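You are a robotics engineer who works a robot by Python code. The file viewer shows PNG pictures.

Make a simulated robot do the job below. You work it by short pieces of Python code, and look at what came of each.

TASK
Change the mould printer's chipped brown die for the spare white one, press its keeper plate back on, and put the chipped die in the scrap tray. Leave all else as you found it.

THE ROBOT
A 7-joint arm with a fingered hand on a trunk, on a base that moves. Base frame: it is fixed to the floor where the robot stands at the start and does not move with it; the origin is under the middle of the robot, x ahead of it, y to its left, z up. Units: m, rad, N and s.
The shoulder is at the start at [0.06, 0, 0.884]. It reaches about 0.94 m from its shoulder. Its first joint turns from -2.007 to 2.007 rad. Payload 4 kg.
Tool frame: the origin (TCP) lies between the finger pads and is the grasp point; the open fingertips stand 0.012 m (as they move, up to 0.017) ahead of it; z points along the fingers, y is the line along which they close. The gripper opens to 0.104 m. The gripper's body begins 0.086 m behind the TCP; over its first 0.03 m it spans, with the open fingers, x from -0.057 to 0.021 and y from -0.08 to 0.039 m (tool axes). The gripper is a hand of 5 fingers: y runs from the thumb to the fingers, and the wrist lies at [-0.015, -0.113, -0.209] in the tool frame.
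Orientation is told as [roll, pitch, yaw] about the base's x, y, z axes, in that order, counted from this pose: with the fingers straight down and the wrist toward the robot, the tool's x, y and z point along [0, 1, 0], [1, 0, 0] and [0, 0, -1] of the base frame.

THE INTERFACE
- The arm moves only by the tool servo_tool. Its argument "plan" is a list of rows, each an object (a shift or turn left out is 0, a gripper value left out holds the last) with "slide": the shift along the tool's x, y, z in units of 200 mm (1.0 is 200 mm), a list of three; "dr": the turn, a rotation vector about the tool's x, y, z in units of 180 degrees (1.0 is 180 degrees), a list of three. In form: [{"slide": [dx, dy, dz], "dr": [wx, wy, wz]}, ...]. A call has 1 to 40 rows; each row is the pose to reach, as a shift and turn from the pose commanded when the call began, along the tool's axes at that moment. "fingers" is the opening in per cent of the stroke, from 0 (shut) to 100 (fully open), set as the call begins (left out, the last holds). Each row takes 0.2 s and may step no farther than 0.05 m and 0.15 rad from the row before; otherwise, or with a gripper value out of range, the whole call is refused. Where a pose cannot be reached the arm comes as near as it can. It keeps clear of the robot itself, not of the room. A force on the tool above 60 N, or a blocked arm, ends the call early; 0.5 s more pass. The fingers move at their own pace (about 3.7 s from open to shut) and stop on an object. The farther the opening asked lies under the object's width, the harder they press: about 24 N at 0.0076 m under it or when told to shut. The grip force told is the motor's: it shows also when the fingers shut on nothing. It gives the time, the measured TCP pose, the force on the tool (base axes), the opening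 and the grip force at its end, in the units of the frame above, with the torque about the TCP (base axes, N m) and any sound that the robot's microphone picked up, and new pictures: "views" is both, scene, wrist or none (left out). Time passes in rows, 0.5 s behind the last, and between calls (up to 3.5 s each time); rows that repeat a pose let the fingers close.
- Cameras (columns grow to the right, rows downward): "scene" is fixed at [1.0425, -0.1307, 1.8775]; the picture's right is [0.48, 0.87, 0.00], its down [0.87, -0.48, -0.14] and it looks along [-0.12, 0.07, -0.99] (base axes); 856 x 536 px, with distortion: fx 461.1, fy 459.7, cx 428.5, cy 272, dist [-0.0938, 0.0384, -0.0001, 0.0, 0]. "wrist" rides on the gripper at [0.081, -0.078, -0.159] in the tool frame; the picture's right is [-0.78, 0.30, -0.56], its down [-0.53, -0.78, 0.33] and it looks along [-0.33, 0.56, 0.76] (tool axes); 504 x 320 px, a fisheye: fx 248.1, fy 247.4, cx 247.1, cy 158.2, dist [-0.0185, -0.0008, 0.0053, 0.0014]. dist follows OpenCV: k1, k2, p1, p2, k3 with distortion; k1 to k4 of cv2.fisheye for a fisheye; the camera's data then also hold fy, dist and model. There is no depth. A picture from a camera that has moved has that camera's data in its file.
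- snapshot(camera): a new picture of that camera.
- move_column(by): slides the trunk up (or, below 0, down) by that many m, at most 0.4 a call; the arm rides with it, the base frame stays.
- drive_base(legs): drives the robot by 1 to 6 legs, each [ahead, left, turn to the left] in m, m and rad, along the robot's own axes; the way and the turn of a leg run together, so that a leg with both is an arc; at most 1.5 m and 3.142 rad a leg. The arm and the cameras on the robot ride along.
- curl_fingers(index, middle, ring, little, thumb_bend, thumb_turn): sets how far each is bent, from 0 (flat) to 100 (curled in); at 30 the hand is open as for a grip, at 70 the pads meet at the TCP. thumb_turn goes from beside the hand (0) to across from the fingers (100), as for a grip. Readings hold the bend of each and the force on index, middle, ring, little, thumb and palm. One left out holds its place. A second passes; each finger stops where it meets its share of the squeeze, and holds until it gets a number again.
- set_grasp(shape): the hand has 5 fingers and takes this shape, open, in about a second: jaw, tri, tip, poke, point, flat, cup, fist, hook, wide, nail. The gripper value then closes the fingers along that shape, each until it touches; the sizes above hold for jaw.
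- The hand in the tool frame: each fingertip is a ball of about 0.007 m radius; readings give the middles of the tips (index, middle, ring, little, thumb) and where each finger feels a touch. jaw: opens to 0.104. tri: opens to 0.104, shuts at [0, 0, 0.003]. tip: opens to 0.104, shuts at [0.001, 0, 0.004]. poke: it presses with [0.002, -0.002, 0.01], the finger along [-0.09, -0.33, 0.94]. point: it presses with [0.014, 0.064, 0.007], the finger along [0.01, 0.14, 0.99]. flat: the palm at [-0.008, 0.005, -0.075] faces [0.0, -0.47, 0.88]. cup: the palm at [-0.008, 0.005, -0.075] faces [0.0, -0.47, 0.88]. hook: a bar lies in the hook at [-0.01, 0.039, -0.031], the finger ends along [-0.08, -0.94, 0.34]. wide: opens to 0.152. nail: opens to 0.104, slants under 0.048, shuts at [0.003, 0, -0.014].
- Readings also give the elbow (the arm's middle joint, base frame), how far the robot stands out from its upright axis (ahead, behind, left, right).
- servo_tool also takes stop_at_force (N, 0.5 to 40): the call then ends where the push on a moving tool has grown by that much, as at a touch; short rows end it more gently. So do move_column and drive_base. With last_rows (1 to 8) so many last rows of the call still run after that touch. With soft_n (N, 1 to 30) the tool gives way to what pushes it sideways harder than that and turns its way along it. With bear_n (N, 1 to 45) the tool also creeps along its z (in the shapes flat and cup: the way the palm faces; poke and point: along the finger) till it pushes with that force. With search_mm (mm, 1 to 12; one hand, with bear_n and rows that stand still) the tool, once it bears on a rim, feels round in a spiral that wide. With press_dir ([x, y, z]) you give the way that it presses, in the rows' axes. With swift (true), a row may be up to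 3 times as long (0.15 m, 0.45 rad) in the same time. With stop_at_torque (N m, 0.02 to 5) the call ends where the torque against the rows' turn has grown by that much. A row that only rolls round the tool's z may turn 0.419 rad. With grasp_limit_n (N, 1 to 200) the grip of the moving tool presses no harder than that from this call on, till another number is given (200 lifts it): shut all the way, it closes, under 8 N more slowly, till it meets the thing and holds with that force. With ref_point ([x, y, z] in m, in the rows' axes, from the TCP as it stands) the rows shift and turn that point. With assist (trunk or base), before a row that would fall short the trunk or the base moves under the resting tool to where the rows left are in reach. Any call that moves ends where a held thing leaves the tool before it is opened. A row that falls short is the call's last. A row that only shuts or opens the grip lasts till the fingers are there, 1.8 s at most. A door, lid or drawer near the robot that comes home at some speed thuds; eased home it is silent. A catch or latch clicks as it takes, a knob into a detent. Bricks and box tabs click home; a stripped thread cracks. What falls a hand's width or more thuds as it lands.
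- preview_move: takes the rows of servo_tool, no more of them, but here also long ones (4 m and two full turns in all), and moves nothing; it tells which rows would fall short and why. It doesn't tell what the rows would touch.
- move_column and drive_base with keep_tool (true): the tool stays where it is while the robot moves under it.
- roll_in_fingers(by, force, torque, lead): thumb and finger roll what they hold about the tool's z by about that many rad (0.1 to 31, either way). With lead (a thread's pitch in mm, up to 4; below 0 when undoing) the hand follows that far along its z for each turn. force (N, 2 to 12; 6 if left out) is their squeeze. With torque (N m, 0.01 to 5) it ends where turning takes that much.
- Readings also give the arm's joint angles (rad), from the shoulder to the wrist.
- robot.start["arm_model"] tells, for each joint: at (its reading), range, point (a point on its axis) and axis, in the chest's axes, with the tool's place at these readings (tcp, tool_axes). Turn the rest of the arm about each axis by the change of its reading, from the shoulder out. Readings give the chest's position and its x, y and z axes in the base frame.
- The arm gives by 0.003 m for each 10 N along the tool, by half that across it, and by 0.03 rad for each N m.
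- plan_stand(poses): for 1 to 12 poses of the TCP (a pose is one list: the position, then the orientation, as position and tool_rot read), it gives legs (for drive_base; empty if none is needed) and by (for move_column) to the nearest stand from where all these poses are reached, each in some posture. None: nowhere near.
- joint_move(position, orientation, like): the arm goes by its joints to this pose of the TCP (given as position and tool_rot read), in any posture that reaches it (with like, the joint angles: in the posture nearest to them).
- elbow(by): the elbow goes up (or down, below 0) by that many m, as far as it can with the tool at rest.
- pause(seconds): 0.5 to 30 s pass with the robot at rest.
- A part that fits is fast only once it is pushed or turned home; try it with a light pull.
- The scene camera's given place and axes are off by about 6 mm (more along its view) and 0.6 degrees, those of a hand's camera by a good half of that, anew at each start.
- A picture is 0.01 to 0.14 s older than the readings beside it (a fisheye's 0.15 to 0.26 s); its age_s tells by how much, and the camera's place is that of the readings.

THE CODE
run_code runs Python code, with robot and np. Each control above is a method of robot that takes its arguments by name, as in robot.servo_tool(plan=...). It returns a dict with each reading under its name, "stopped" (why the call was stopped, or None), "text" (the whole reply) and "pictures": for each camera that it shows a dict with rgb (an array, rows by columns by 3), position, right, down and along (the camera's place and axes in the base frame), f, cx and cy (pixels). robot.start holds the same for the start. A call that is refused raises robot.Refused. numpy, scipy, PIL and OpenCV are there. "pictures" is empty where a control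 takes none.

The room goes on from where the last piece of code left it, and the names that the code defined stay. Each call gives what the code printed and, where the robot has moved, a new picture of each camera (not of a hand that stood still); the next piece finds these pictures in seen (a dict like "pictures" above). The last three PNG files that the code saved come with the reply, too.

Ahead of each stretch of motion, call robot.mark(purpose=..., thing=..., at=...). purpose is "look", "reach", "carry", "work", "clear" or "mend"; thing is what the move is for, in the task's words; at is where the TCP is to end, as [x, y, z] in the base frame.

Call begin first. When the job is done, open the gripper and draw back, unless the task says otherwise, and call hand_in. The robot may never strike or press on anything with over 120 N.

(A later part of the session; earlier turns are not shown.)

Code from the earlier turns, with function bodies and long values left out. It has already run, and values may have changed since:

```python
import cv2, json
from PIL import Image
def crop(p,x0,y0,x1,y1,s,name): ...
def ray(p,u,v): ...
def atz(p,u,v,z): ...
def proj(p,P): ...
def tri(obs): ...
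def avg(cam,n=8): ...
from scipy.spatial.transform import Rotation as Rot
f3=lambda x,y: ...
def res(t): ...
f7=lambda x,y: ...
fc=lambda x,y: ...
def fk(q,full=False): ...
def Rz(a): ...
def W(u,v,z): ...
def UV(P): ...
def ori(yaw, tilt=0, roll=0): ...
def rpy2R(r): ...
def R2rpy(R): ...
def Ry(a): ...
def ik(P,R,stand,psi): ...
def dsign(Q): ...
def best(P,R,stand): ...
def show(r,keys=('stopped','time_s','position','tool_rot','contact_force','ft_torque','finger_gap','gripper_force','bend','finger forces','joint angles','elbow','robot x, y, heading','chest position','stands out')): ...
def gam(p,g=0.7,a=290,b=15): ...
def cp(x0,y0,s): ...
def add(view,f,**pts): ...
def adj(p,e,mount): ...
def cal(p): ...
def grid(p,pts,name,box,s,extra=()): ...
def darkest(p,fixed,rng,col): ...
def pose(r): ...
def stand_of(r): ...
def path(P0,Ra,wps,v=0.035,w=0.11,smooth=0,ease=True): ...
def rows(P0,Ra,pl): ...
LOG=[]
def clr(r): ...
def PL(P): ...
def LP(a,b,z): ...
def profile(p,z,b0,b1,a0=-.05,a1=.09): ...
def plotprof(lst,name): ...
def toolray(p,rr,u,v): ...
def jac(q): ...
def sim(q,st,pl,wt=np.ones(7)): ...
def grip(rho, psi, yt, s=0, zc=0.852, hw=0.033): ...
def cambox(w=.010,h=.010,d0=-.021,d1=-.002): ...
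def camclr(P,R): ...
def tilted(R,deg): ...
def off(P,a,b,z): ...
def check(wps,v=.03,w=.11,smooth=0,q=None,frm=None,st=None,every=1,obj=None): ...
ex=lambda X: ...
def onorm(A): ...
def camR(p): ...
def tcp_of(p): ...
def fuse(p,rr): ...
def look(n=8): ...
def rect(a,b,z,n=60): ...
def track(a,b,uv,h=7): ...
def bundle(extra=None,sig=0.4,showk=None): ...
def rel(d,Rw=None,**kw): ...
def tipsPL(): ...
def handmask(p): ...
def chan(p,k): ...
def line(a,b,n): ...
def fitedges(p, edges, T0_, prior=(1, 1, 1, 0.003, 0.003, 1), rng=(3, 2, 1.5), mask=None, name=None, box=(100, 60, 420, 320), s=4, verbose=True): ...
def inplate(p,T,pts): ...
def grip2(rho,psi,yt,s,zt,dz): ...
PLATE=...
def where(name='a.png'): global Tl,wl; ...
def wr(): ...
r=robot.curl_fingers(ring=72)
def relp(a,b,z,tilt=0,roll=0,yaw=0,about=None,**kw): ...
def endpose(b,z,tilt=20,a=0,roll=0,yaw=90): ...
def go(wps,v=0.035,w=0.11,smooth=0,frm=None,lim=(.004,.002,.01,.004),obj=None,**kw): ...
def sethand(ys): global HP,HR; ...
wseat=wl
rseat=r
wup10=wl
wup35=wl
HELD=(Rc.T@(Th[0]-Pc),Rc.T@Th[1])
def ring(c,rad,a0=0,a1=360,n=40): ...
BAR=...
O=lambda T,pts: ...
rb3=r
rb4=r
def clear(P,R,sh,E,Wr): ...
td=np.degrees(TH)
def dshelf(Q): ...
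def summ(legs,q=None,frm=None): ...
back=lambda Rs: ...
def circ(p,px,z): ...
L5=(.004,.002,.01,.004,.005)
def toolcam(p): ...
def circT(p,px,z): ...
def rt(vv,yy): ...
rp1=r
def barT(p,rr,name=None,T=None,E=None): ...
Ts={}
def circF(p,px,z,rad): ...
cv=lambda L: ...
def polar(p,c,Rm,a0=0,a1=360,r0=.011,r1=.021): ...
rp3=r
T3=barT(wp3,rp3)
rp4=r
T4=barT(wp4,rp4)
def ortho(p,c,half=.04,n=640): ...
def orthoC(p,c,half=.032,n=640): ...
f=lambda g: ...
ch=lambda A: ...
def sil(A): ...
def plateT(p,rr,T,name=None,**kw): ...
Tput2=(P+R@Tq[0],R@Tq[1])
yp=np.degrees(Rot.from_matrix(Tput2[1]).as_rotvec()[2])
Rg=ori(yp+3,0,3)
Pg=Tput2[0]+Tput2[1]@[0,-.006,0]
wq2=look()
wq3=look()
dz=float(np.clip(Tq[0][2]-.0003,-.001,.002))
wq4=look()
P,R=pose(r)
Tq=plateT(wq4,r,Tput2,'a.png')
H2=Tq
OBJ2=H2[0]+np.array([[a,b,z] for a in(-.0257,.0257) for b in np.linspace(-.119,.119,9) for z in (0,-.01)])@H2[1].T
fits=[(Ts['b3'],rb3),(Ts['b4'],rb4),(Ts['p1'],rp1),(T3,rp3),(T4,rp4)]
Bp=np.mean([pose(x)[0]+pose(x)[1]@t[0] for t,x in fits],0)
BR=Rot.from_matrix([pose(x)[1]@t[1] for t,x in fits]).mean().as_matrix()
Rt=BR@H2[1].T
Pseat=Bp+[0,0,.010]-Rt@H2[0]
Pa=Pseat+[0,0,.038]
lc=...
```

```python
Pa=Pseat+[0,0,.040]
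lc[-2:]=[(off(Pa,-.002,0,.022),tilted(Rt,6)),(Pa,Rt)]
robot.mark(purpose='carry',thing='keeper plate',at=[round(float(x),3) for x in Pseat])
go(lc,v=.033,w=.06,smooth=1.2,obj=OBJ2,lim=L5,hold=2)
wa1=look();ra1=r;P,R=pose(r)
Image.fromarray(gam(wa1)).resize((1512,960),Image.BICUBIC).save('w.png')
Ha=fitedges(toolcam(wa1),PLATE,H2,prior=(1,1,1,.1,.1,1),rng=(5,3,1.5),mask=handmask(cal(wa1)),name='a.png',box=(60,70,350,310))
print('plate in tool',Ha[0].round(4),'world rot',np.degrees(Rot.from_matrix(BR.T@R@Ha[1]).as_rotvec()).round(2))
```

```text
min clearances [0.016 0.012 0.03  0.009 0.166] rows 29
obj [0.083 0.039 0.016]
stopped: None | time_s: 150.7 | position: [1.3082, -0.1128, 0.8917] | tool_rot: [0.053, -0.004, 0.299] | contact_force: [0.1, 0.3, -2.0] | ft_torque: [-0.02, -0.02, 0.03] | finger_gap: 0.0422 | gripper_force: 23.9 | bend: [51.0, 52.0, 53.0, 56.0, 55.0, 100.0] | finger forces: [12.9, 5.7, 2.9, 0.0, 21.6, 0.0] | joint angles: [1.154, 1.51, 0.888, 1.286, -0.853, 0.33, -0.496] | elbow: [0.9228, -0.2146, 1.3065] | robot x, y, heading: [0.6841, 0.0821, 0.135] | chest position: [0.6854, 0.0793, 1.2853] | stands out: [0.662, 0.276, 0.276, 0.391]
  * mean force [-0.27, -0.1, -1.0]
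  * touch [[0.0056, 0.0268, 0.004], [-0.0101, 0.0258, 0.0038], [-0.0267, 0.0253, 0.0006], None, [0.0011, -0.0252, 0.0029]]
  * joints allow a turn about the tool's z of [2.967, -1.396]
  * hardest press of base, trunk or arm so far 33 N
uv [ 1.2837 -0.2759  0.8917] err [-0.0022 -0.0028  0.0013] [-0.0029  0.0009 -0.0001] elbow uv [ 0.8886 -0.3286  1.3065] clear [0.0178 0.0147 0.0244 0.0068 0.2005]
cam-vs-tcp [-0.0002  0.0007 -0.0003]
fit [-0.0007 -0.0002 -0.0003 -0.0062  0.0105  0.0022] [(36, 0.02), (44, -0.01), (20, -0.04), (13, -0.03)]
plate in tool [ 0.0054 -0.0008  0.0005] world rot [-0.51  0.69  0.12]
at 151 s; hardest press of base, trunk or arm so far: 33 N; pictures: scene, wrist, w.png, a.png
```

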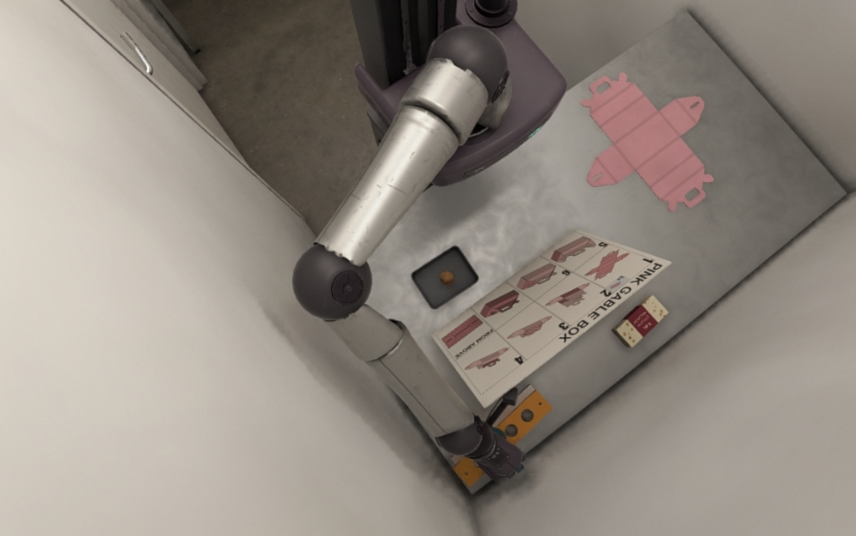

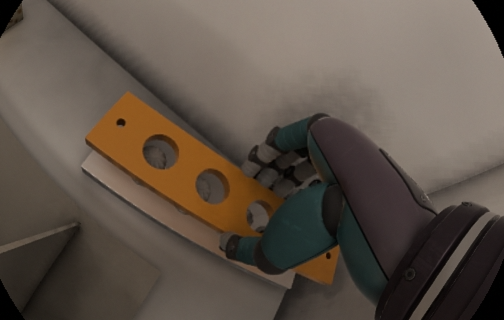

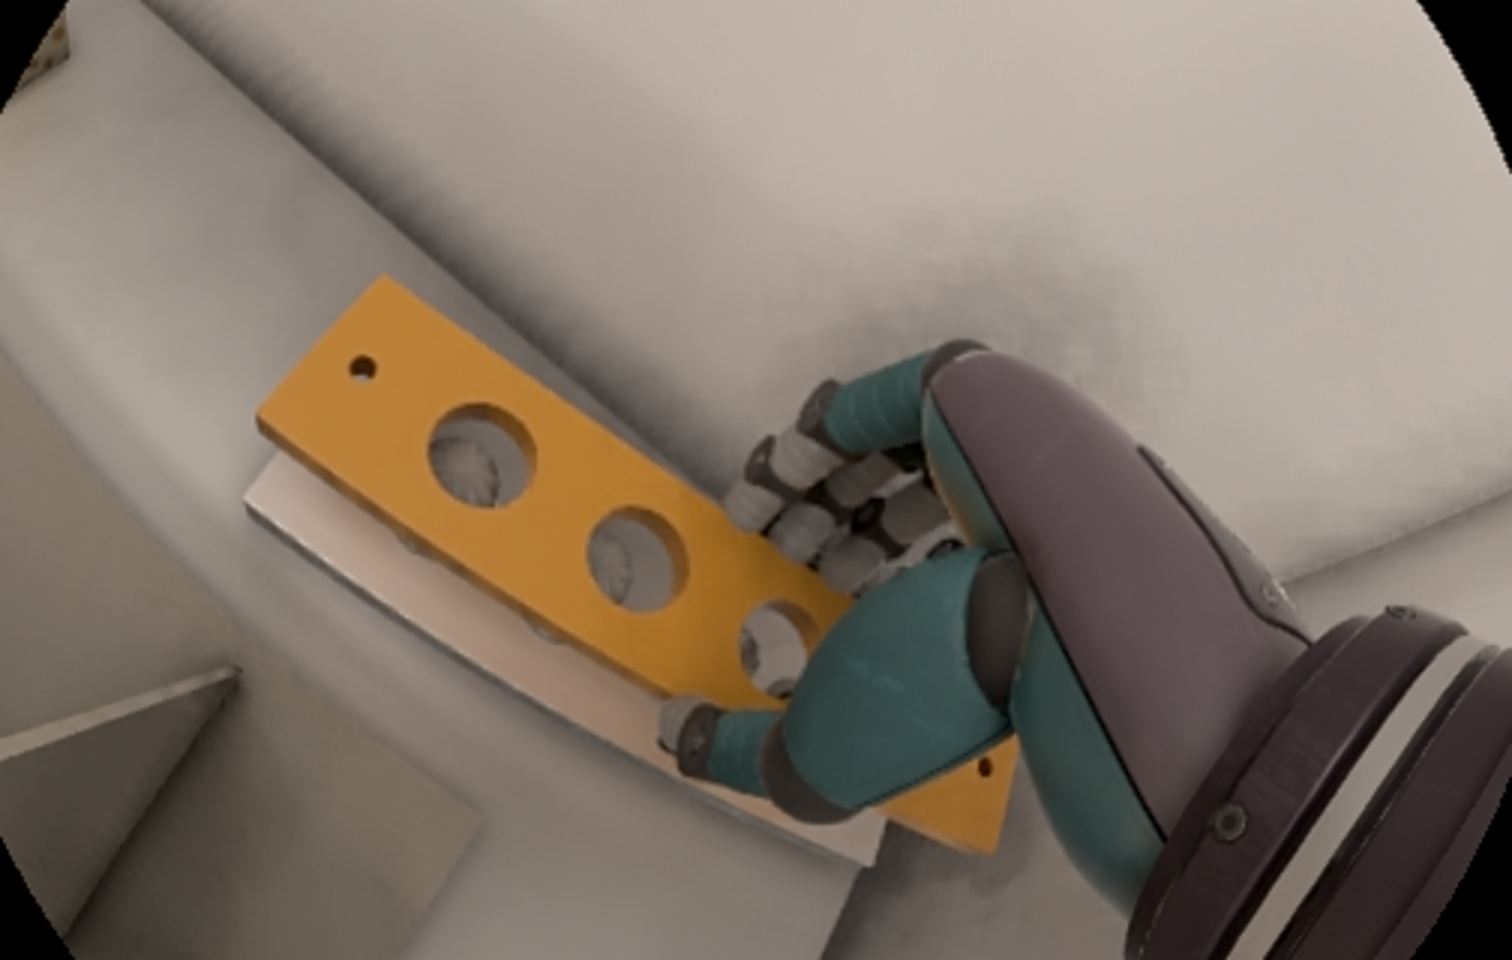

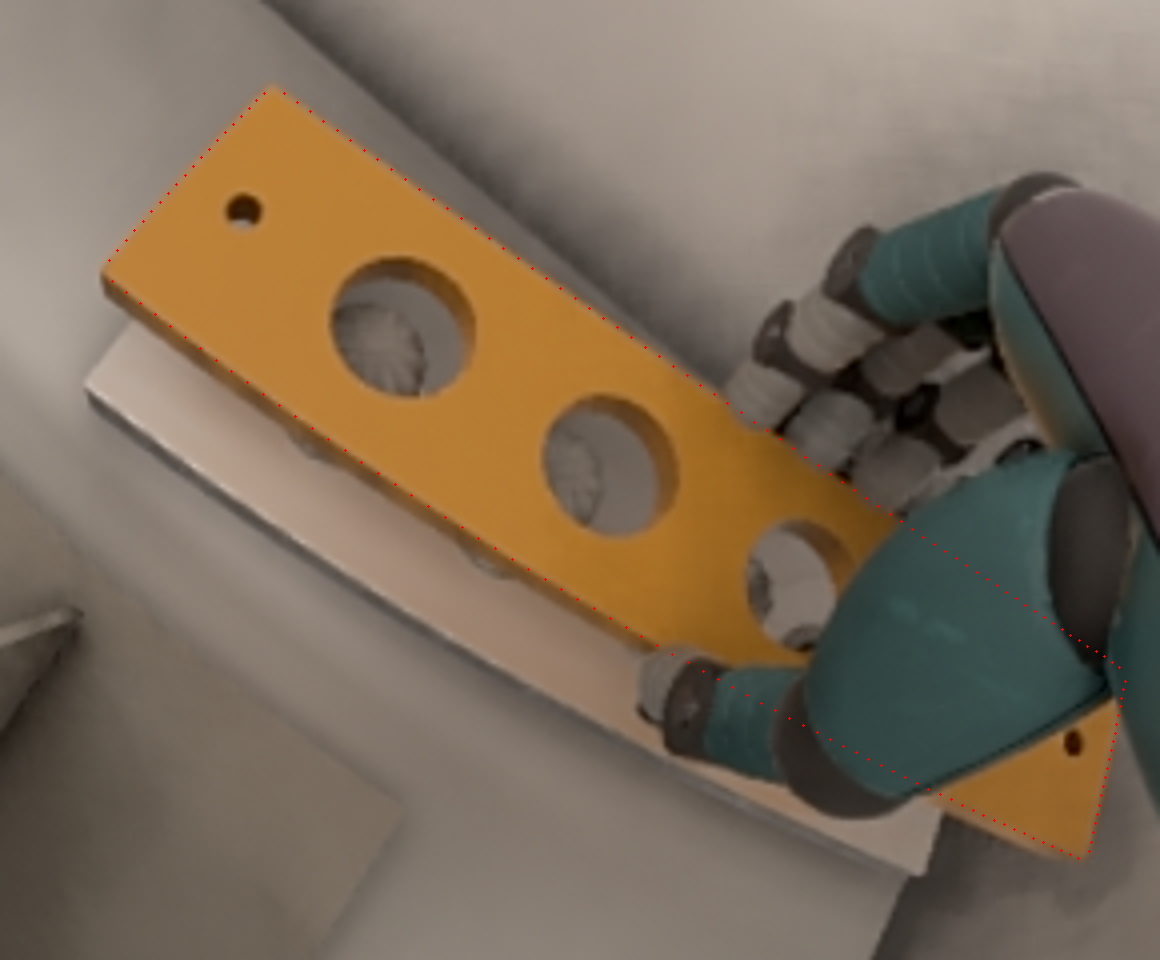

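```python
from scipy.ndimage import binary_dilation,binary_fill_holes
def both(p,rr,H,name=None,B=None,verbose=False):
    P,R=pose(rr);q=toolcam(p);M=handmask(cal(p)).astype(bool);B=B or (Bp,BR)
    Hh=fitedges(q,PLATE,H,prior=(1,1,1,.1,.1,1),rng=(5,3,1.5),mask=M,verbose=verbose)
    pm=np.zeros(M.shape,np.uint8)
    for z in (0,-.01):
        o=np.array([[-.0257,b,z] for b in np.linspace(-.119,.119,20)]+[[.0257,b,z] for b in np.linspace(.119,-.119,20)])
        cv2.fillPoly(pm,[proj(q,Hh[0]+o@Hh[1].T).round().astype(np.int32)],1)
    M2=M|binary_dilation(pm>0,iterations=3)
    E=[BAR[0]]+[(np.array([[a,e[0][0,1],e[0][0,2]] for a in np.linspace(-.032,.032,65)]),e[1],e[2],e[3]) for e in BAR[2:]]+[BAR[1]]
    Tb=fitedges(q,E,(R.T@(B[0]-P),R.T@B[1]),prior=(1,1,1,.002,.002,1),rng=(4,2,1.5),mask=M2,verbose=verbose)
    d=Tb[1].T@(Hh[0]-Tb[0]);rv=np.degrees(Rot.from_matrix(Tb[1].T@Hh[1]).as_rotvec())
    hs=[(Tb[1].T@(Hh[0]+Hh[1]@[0,b,-.01]-Tb[0])*1000).round(1) for b in (.1055,-.1055)]
    print('plate in bar',(d*1000).round(1),'rot',rv.round(2),'holes L,R',hs,'| bar world',(P+R@Tb[0]).round(4))
    if name: grid(q,np.vstack([Hh[0]+e[0]@Hh[1].T for e in PLATE]),name,(60,70,350,310),5,extra=[(np.vstack([Tb[0]+e[0]@Tb[1].T for e in BAR]),(0,0,255))])
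    return Hh,Tb,d,rv
print([ (e[0][0],e[0][-1]) for e in BAR]);print([ (e[0][0],e[0][-1]) for e in PLATE])
L={x['time_s']:x for x in LOG}
Ps_,Rs_=pose(rseat)
z0=both(wseat,rseat,(Rs_.T@(Bp+[0,0,.01]-Ps_),Rs_.T@BR),'b.png',verbose=True)
both(wup10,L[81.2],HELD,verbose=True);both(wup35,L[83.0],HELD,verbose=True)
Ha,Tb,d,rv=both(wa1,ra1,Ha,'a.png',verbose=True)
```

```text
[(array([-0.0347, -0.116 ,  0.    ]), array([-0.0347,  0.116 ,  0.    ])), (array([ 0.0347, -0.02  ,  0.    ]), array([0.0347, 0.116 , 0.    ])), (array([-0.031,  0.119,  0.   ]), array([0.031, 0.119, 0.   ])), (array([-0.032, -0.119,  0.   ]), array([-0.01 , -0.119,  0.   ]))]
[(array([-0.0257, -0.116 ,  0.    ]), array([-0.0257,  0.116 ,  0.    ])), (array([ 0.0257, -0.116 ,  0.    ]), array([0.0257, 0.116 , 0.    ])), (array([-0.023,  0.119,  0.   ]), array([0.023, 0.119, 0.   ])), (array([-0.023, -0.119,  0.   ]), array([ 0.023, -0.119,  0.   ]))]
fit [ 0.0009 -0.0006  0.0017  0.0048  0.0132  0.0013] [(47, 0.02), (42, -0.02), (20, -0.0), (12, -0.01)]
fit [ 0.0008  0.0002  0.0013 -0.      0.      0.0012] [(55, 0.03), (5, -0.04), (3, 0.03), None]
plate in bar [ 0.  -0.8 10.4] rot [0.28 0.76 0.  ] holes L,R [array([ -0.1, 104.8,   0.9]), array([  -0.1, -106.2,   -0.2])] | bar world [ 1.3094 -0.1043  0.8418]
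fit [-0.0001 -0.      0.0002  0.001   0.0031 -0.0016] [(45, 0.02), (42, -0.01), (20, -0.01), (12, -0.0)]
fit [ 0.0003  0.0004  0.002   0.     -0.     -0.0008] [(53, 0.0), (7, -0.08), (5, -0.0), None]
plate in bar [-0.2 -0.2 19.2] rot [ 0.22  1.83 -0.18] holes L,R [array([ -0.1, 105.3,   9.6]), array([  -0.8, -105.7,    8.8])] | bar world [ 1.3089 -0.1043  0.8425]
fit [-0.      0.0002 -0.0001 -0.0029 -0.0057 -0.0022] [(37, -0.0), (42, -0.02), (20, -0.02), (12, -0.01)]
fit [-0.0003  0.0005  0.0029  0.      0.      0.0022] [(69, 0.0), (14, -0.0), (12, -0.01), None]
plate in bar [-0.4 -1.  43.3] rot [-0.11  1.27 -0.33] holes L,R [array([  0. , 104.5,  33.1]), array([  -1.2, -106.5,   33.5])] | bar world [ 1.3082 -0.1043  0.8434]
fit [-0.     -0.      0.      0.0005  0.0004  0.0003] [(36, 0.02), (44, -0.01), (20, -0.03), (13, -0.03)]
fit [-0.0007  0.0017  0.0001 -0.      0.      0.0016] [(68, -0.01), (14, 0.01), (14, -0.01), None]
plate in bar [-2.7 -4.  51. ] rot [-0.48  0.71  0.04] holes L,R [array([ -2.9, 101.4,  40.1]), array([  -2.8, -109.6,   41.8])] | bar world [ 1.3076 -0.1032  0.8406]
at 151 s; hardest press of base, trunk or arm so far: 33 N; pictures: b.png, a.png
```

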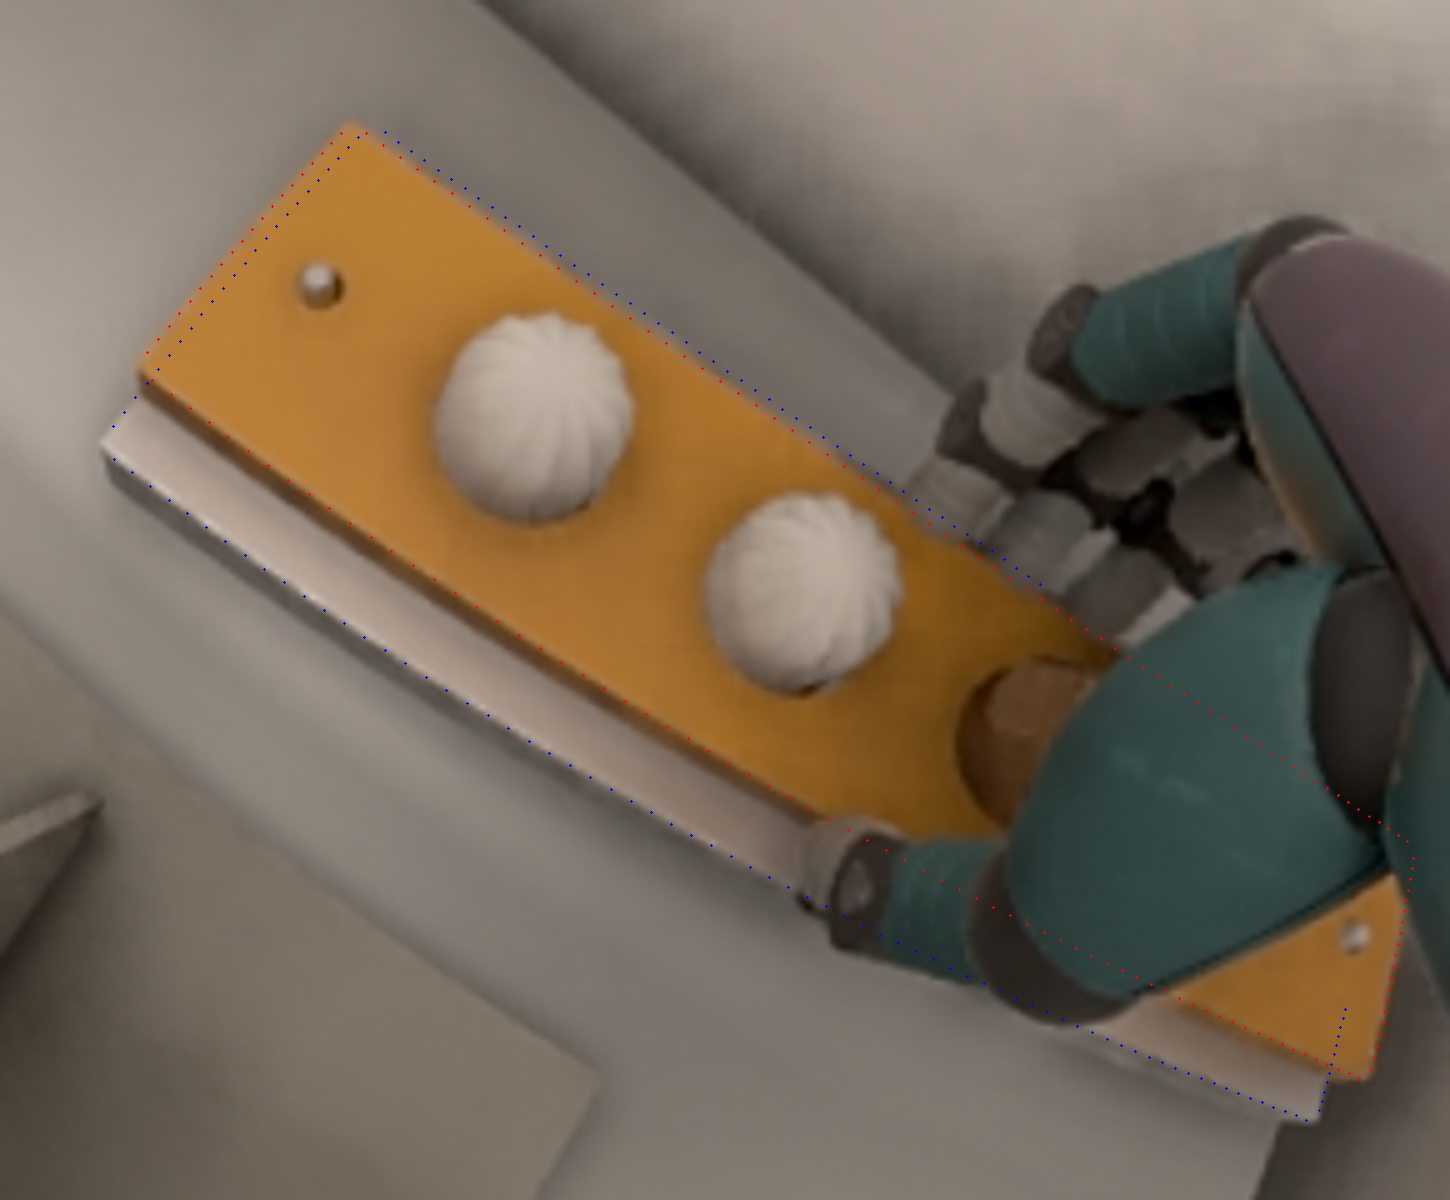

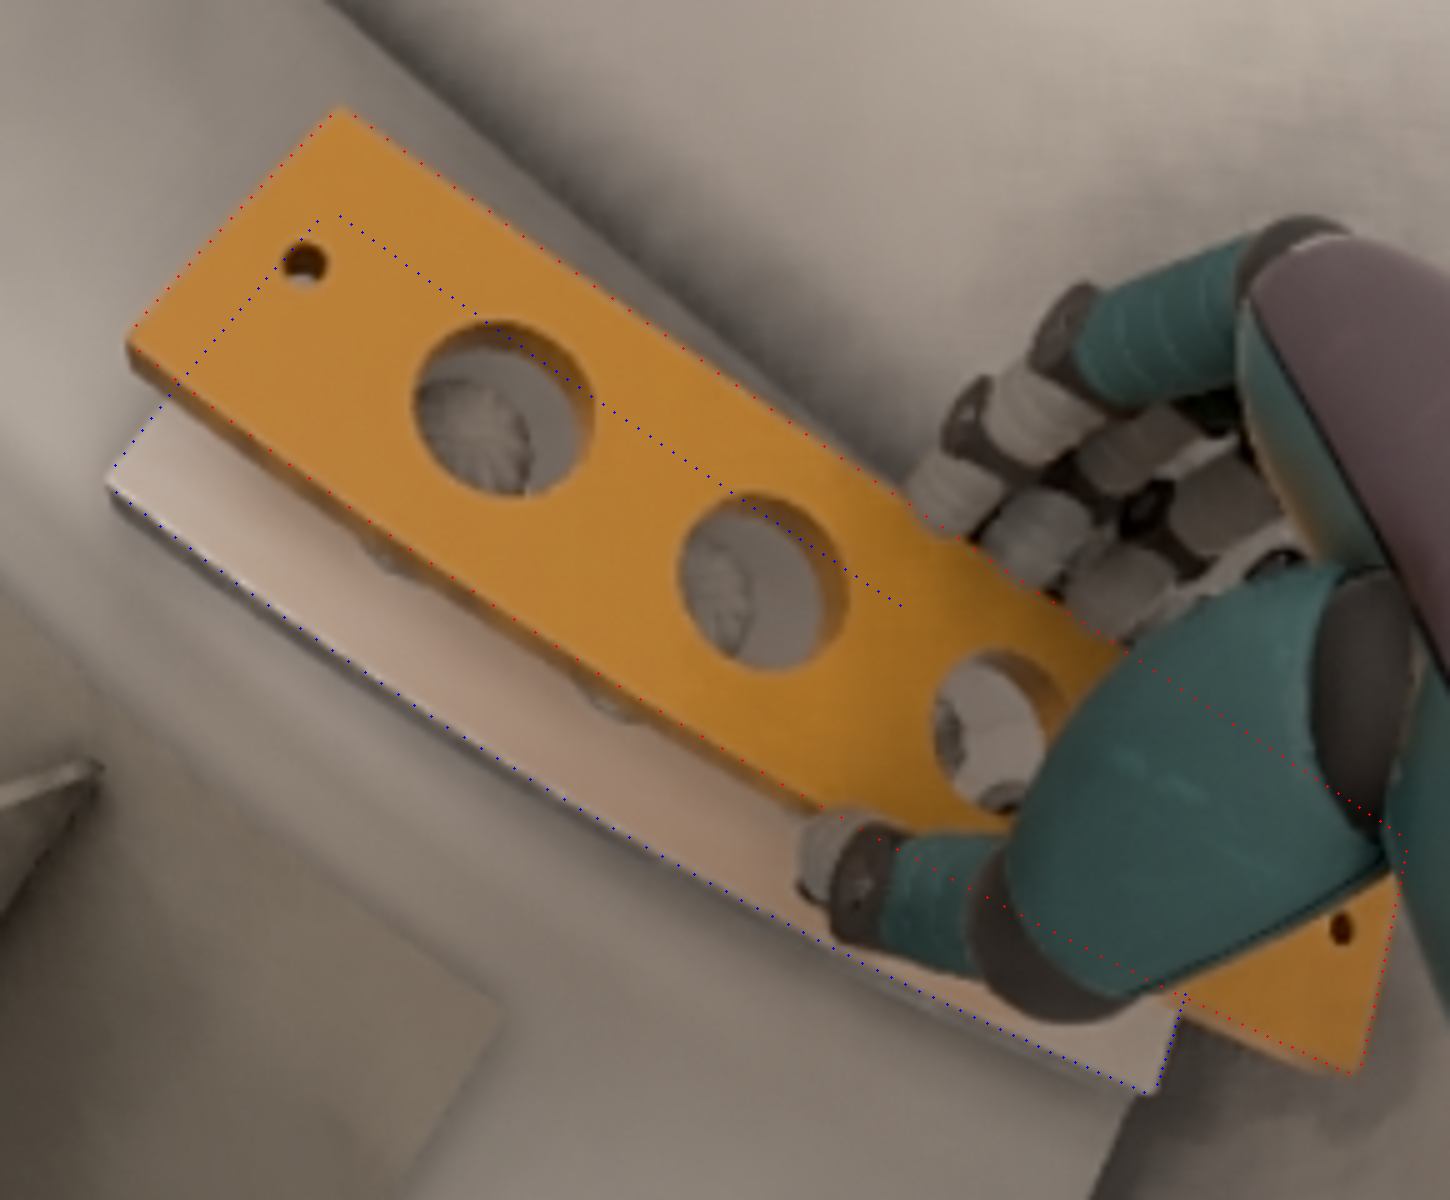

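```python
ZD=np.array([0,-.0006,.0104]);ZR=np.array([.2,.6,0])
def aim(h,Hh,Tb,d,rv,rot=(1,0,1)):
    P,R=pose(r);Bw=R@Tb[1];c=P+R@Hh[0]
    D=Bw@Rot.from_rotvec(np.radians((ZR-rv)*np.array(rot))).as_matrix()@Bw.T
    return c+D@(P-c)+Bw@(ZD+[0,0,h]-d),D@R
a1=aim(.035,Ha,Tb,d,rv);a2=aim(.026,Ha,Tb,d,rv)
go([a1,a2],v=.006,w=.02,smooth=.5,lim=L5,hold=2)
wa2=look();ra2=r
Ha,Tb,d,rv=both(wa2,ra2,Ha,'a.png',verbose=True)
```

```text
min clearances [0.016 0.012 0.027 0.009 0.193] rows 4
stopped: None | time_s: 152.0 | position: [1.3085, -0.1066, 0.8772] | tool_rot: [0.065, -0.003, 0.298] | contact_force: [-0.6, 0.0, -0.7] | ft_torque: [-0.02, 0.02, 0.01] | finger_gap: 0.0422 | gripper_force: 24.0 | bend: [51.0, 52.0, 53.0, 56.0, 55.0, 100.0] | finger forces: [12.9, 5.7, 2.9, 0.0, 21.6, 0.0] | joint angles: [1.143, 1.546, 0.89, 1.258, -0.848, 0.328, -0.511] | elbow: [0.9272, -0.2082, 1.295] | robot x, y, heading: [0.6841, 0.0821, 0.135] | chest position: [0.6855, 0.0792, 1.2853] | stands out: [0.665, 0.276, 0.276, 0.39]
  * mean force [-0.05, 0.05, -0.81]
  * touch [[0.0063, 0.0269, 0.0047], [-0.01, 0.0259, 0.0048], [-0.0275, 0.0257, 0.0006], None, [0.001, -0.0251, 0.003]]
  * joints allow a turn about the tool's z of [2.793, -1.222]
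  * hardest press of base, trunk or arm so far 33 N
uv [ 1.2848 -0.2698  0.8772] err [-0.0016  0.0022  0.0001] [-0.0003  0.0017 -0.0002] elbow uv [ 0.8938 -0.3228  1.295 ] clear [0.0141 0.0135 0.0302 0.0151 0.1922]
cam-vs-tcp [ 0.001   0.0002 -0.0005]
fit [-0.      0.     -0.     -0.      0.001  -0.0004] [(40, 0.0), (44, -0.02), (20, -0.06), (13, -0.02)]
fit [-0.0013  0.0011 -0.001  -0.      0.      0.0005] [(66, 0.0), (13, 0.0), (10, 0.02), None]
plate in bar [-0.4  2.5 37.6] rot [0.2  0.87 0.03] holes L,R [array([ -0.7, 108.1,  28. ]), array([  -0.5, -102.9,   27.2])] | bar world [ 1.3072 -0.1039  0.8395]
at 152 s; hardest press of base, trunk or arm so far: 33 N; pictures: scene, wrist, a.png
```

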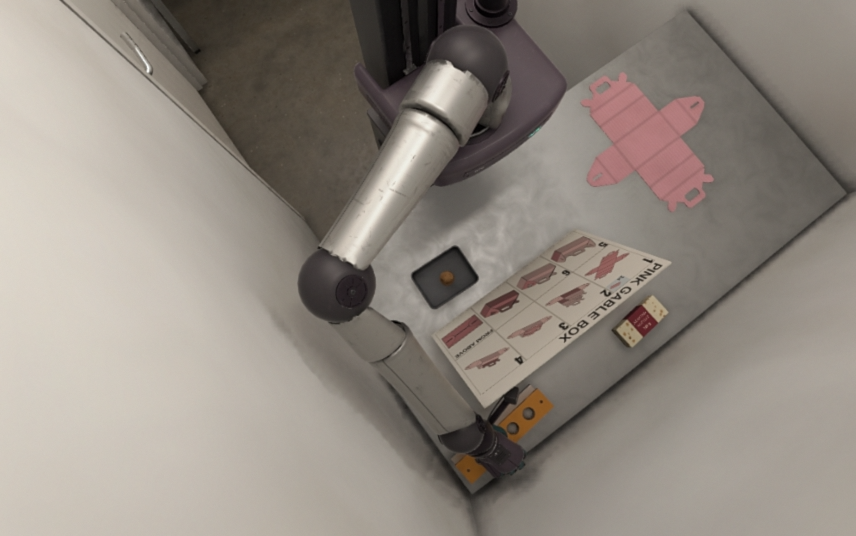

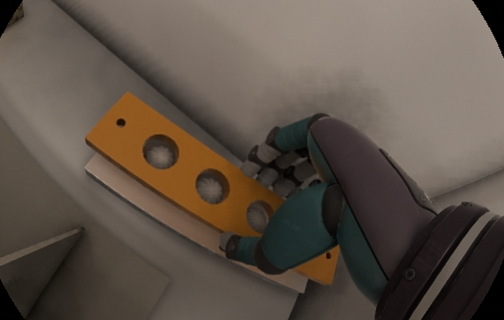

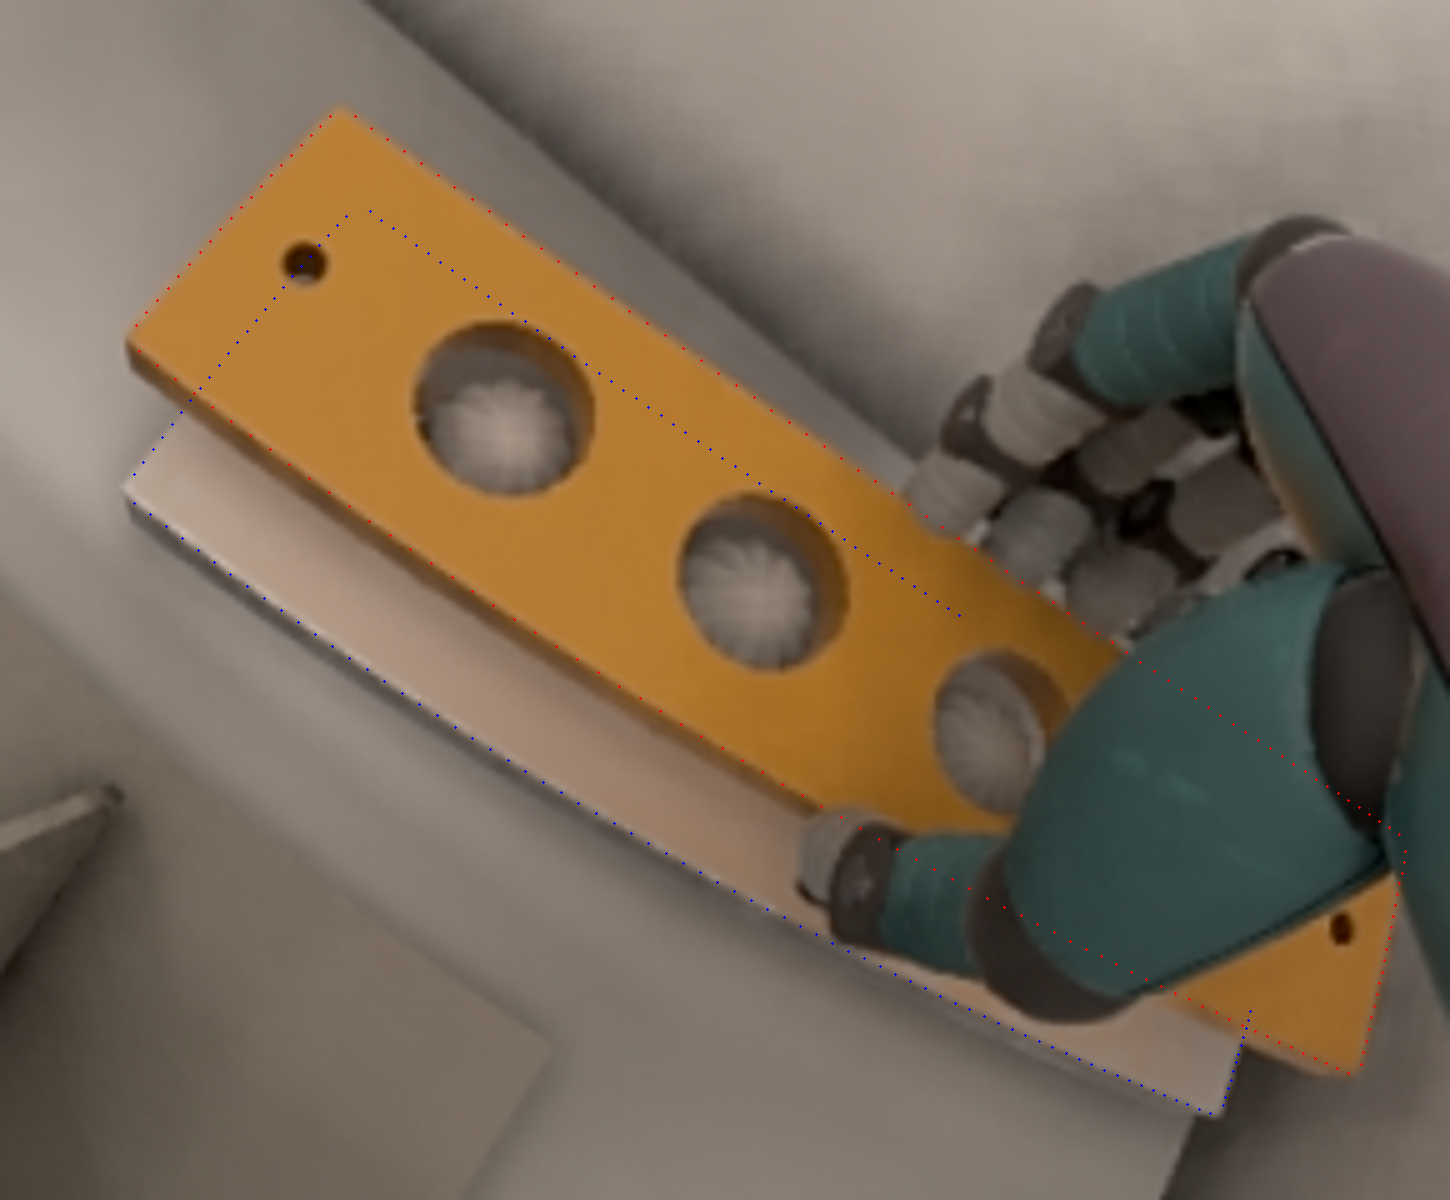

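```python
a2=aim(.022,Ha,Tb,d,rv,rot=(0,0,0));a2=(off(a2[0],0,.0007,0),a2[1])
go([a2],v=.0017,w=.02,lim=L5,hold=1)
wa3=look();ra3=r
Ha,Tb,d,rv=both(wa3,ra3,Ha,'a.png',verbose=True)
```

```text
min clearances [0.014 0.013 0.028 0.015 0.191] rows 5
stopped: None | time_s: 153.4 | position: [1.3099, -0.1091, 0.8732] | tool_rot: [0.065, -0.003, 0.298] | contact_force: [0.9, -0.1, -0.9] | ft_torque: [-0.01, 0.02, -0.01] | finger_gap: 0.042 | gripper_force: 24.3 | bend: [51.0, 52.0, 53.0, 56.0, 55.0, 100.0] | finger forces: [13.0, 5.9, 3.3, 0.1, 22.2, 0.0] | joint angles: [1.143, 1.562, 0.894, 1.244, -0.85, 0.332, -0.524] | elbow: [0.9296, -0.2093, 1.2883] | robot x, y, heading: [0.6841, 0.0821, 0.135] | chest position: [0.6855, 0.0793, 1.2853] | stands out: [0.665, 0.276, 0.276, 0.39]
  * touch [[0.0061, 0.0267, 0.0042], [-0.0098, 0.0264, 0.0037], [-0.0267, 0.0248, 0.0004], None, [-0.0003, -0.0253, 0.0032]]
  * joints allow a turn about the tool's z of [2.793, -1.222]
  * hardest press of base, trunk or arm so far 33 N
uv [ 1.2859 -0.2724  0.8732] err [ 0.0004 -0.0003  0.0012] [0. 0. 0.] elbow uv [ 0.896  -0.3242  1.2883] clear [0.0172 0.0125 0.0288 0.018  0.1914]
cam-vs-tcp [ 0.0001  0.0001 -0.0026]
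fit [-0.     -0.0002  0.0001  0.0006  0.0029  0.0034] [(40, 0.02), (44, -0.01), (20, -0.02), (13, -0.02)]
fit [-0.0003 -0.      0.0009 -0.     -0.      0.0009] [(62, -0.01), (10, -0.02), (10, -0.0), None]
plate in bar [-0.7  0.7 31.8] rot [0.24 1.04 0.2 ] holes L,R [array([ -1.2, 106.3,  22.3]), array([  -0.5, -104.7,   21.4])] | bar world [ 1.3084 -0.1048  0.8413]
at 153 s; hardest press of base, trunk or arm so far: 33 N; pictures: scene, wrist, a.png
```

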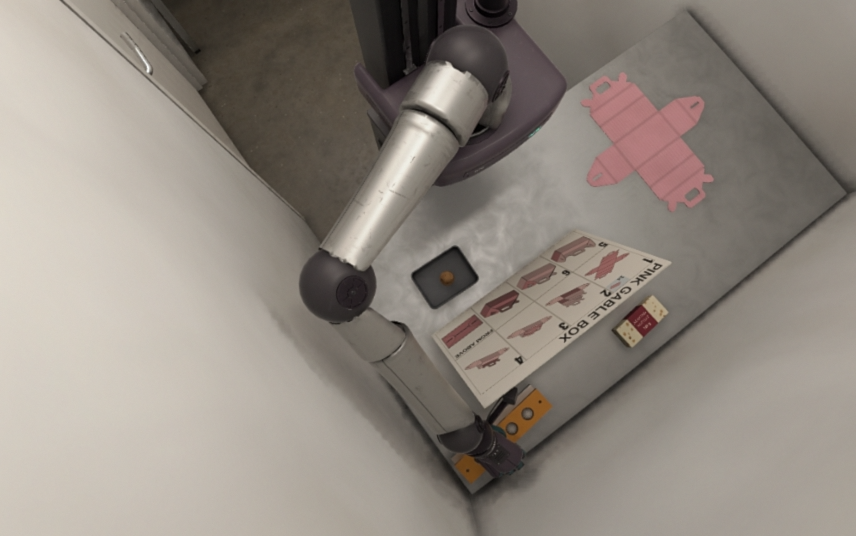

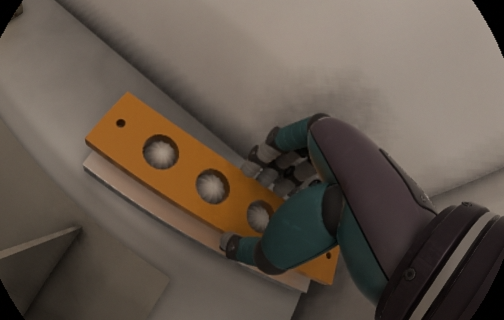

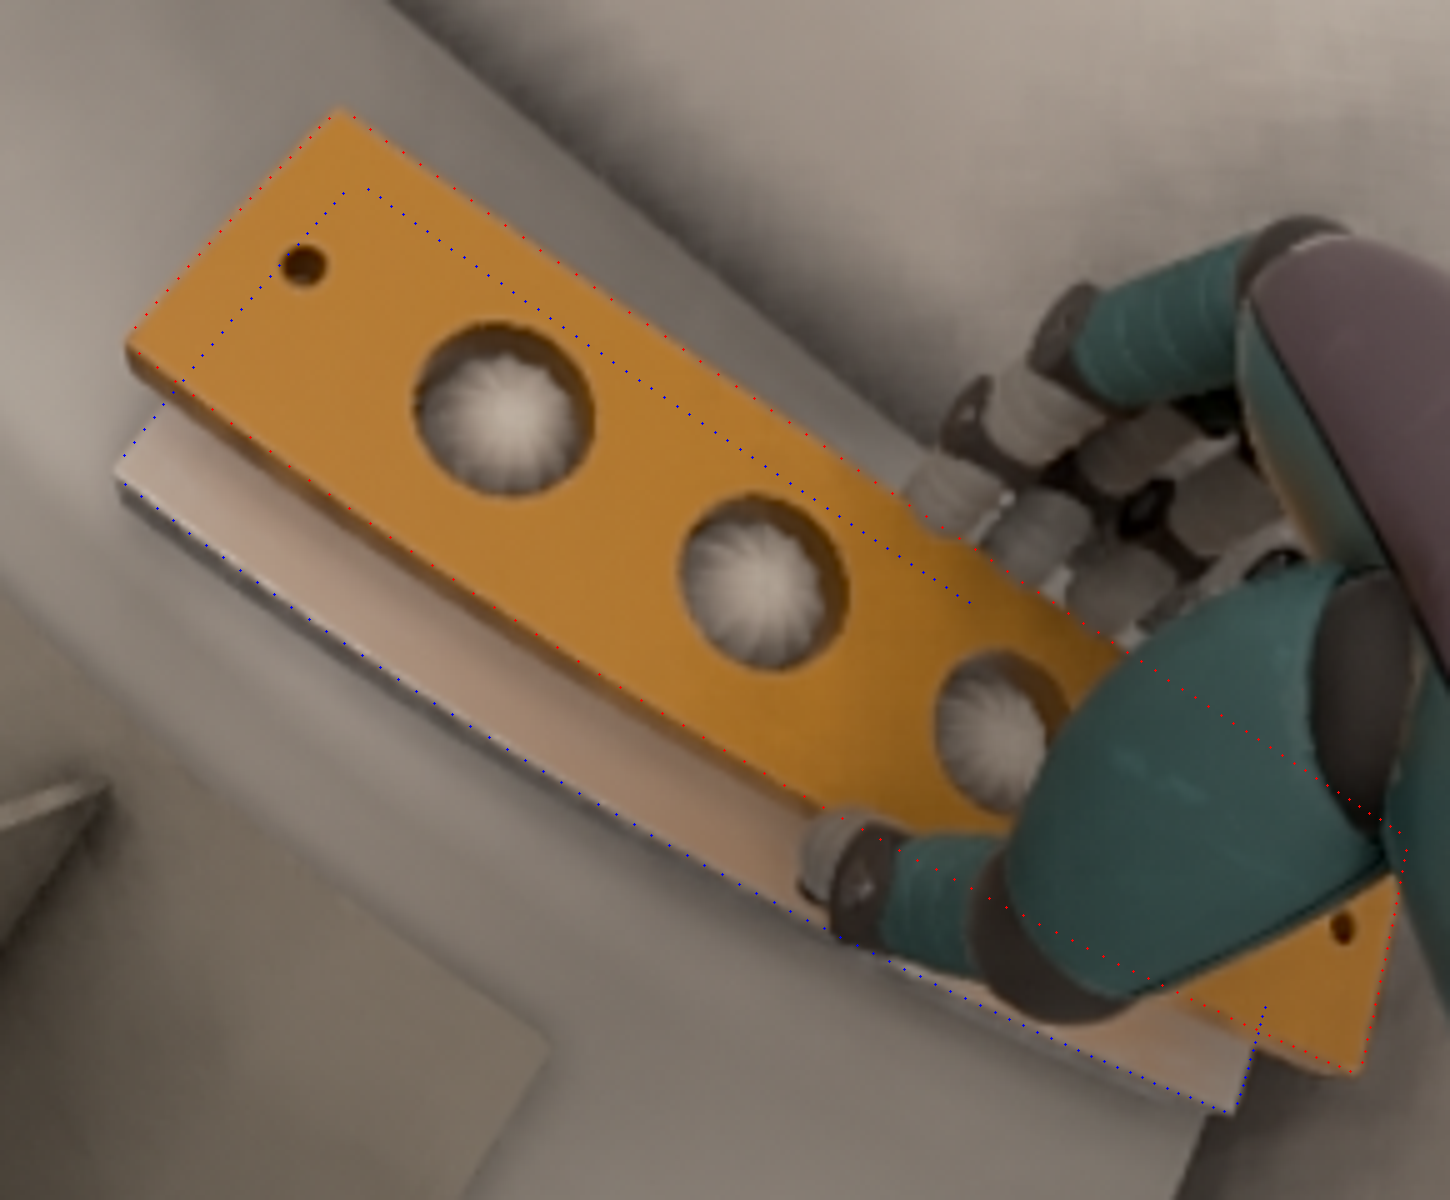

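```python
a1=aim(.019,Ha,Tb,d,rv,rot=(0,0,.8));a2=aim(.015,Ha,Tb,d,rv,rot=(0,0,.8))
go([a1,a2],v=.002,w=.02,lim=L5,hold=1)
wa4=look();ra4=r
Ha,Tb,d,rv=both(wa4,ra4,Ha,'a.png',verbose=True)
```

```text
min clearances [0.018 0.012 0.028 0.019 0.189] rows 5
stopped: None | time_s: 154.6 | position: [1.3109, -0.1115, 0.8674] | tool_rot: [0.065, -0.003, 0.298] | contact_force: [1.0, -1.5, -1.4] | ft_torque: [-0.04, -0.02, 0.03] | finger_gap: 0.042 | gripper_force: 24.1 | bend: [51.0, 52.0, 53.0, 56.0, 55.0, 100.0] | finger forces: [12.9, 5.9, 3.2, 0.0, 22.1, 0.0] | joint angles: [1.14, 1.58, 0.897, 1.225, -0.848, 0.335, -0.538] | elbow: [0.9302, -0.2096, 1.28] | robot x, y, heading: [0.6841, 0.0821, 0.135] | chest position: [0.6855, 0.0792, 1.2853] | stands out: [0.666, 0.276, 0.276, 0.389]
  * touch [[0.0061, 0.0273, 0.0046], [-0.0098, 0.0258, 0.0036], [-0.0276, 0.0247, 0.0013], None, [-0.0002, -0.0251, 0.0037]]
  * joints allow a turn about the tool's z of [2.793, -1.222]
  * hardest press of base, trunk or arm so far 33 N
uv [ 1.2866 -0.2749  0.8674] err [ 0.     -0.0013  0.0006] [-0.     -0.      0.0028] elbow uv [ 0.8966 -0.3245  1.28  ] clear [0.0204 0.0118 0.0285 0.0216 0.1887]
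cam-vs-tcp [-0.0004  0.001  -0.001 ]
fit [-0.      0.0001 -0.     -0.0018 -0.0022 -0.0017] [(37, 0.02), (44, -0.02), (20, -0.0), (13, -0.02)]
fit [-0.0008 -0.0009 -0.0001 -0.      0.      0.0002] [(61, -0.02), (10, -0.04), (9, 0.02), None]
plate in bar [ 0.2 -0.9 26.9] rot [0.14 0.91 0.14] holes L,R [array([ -0.2, 104.6,  17.2]), array([   0.3, -106.4,   16.7])] | bar world [ 1.3081 -0.1057  0.8404]
at 155 s; hardest press of base, trunk or arm so far: 33 N; pictures: scene, wrist, a.png
```

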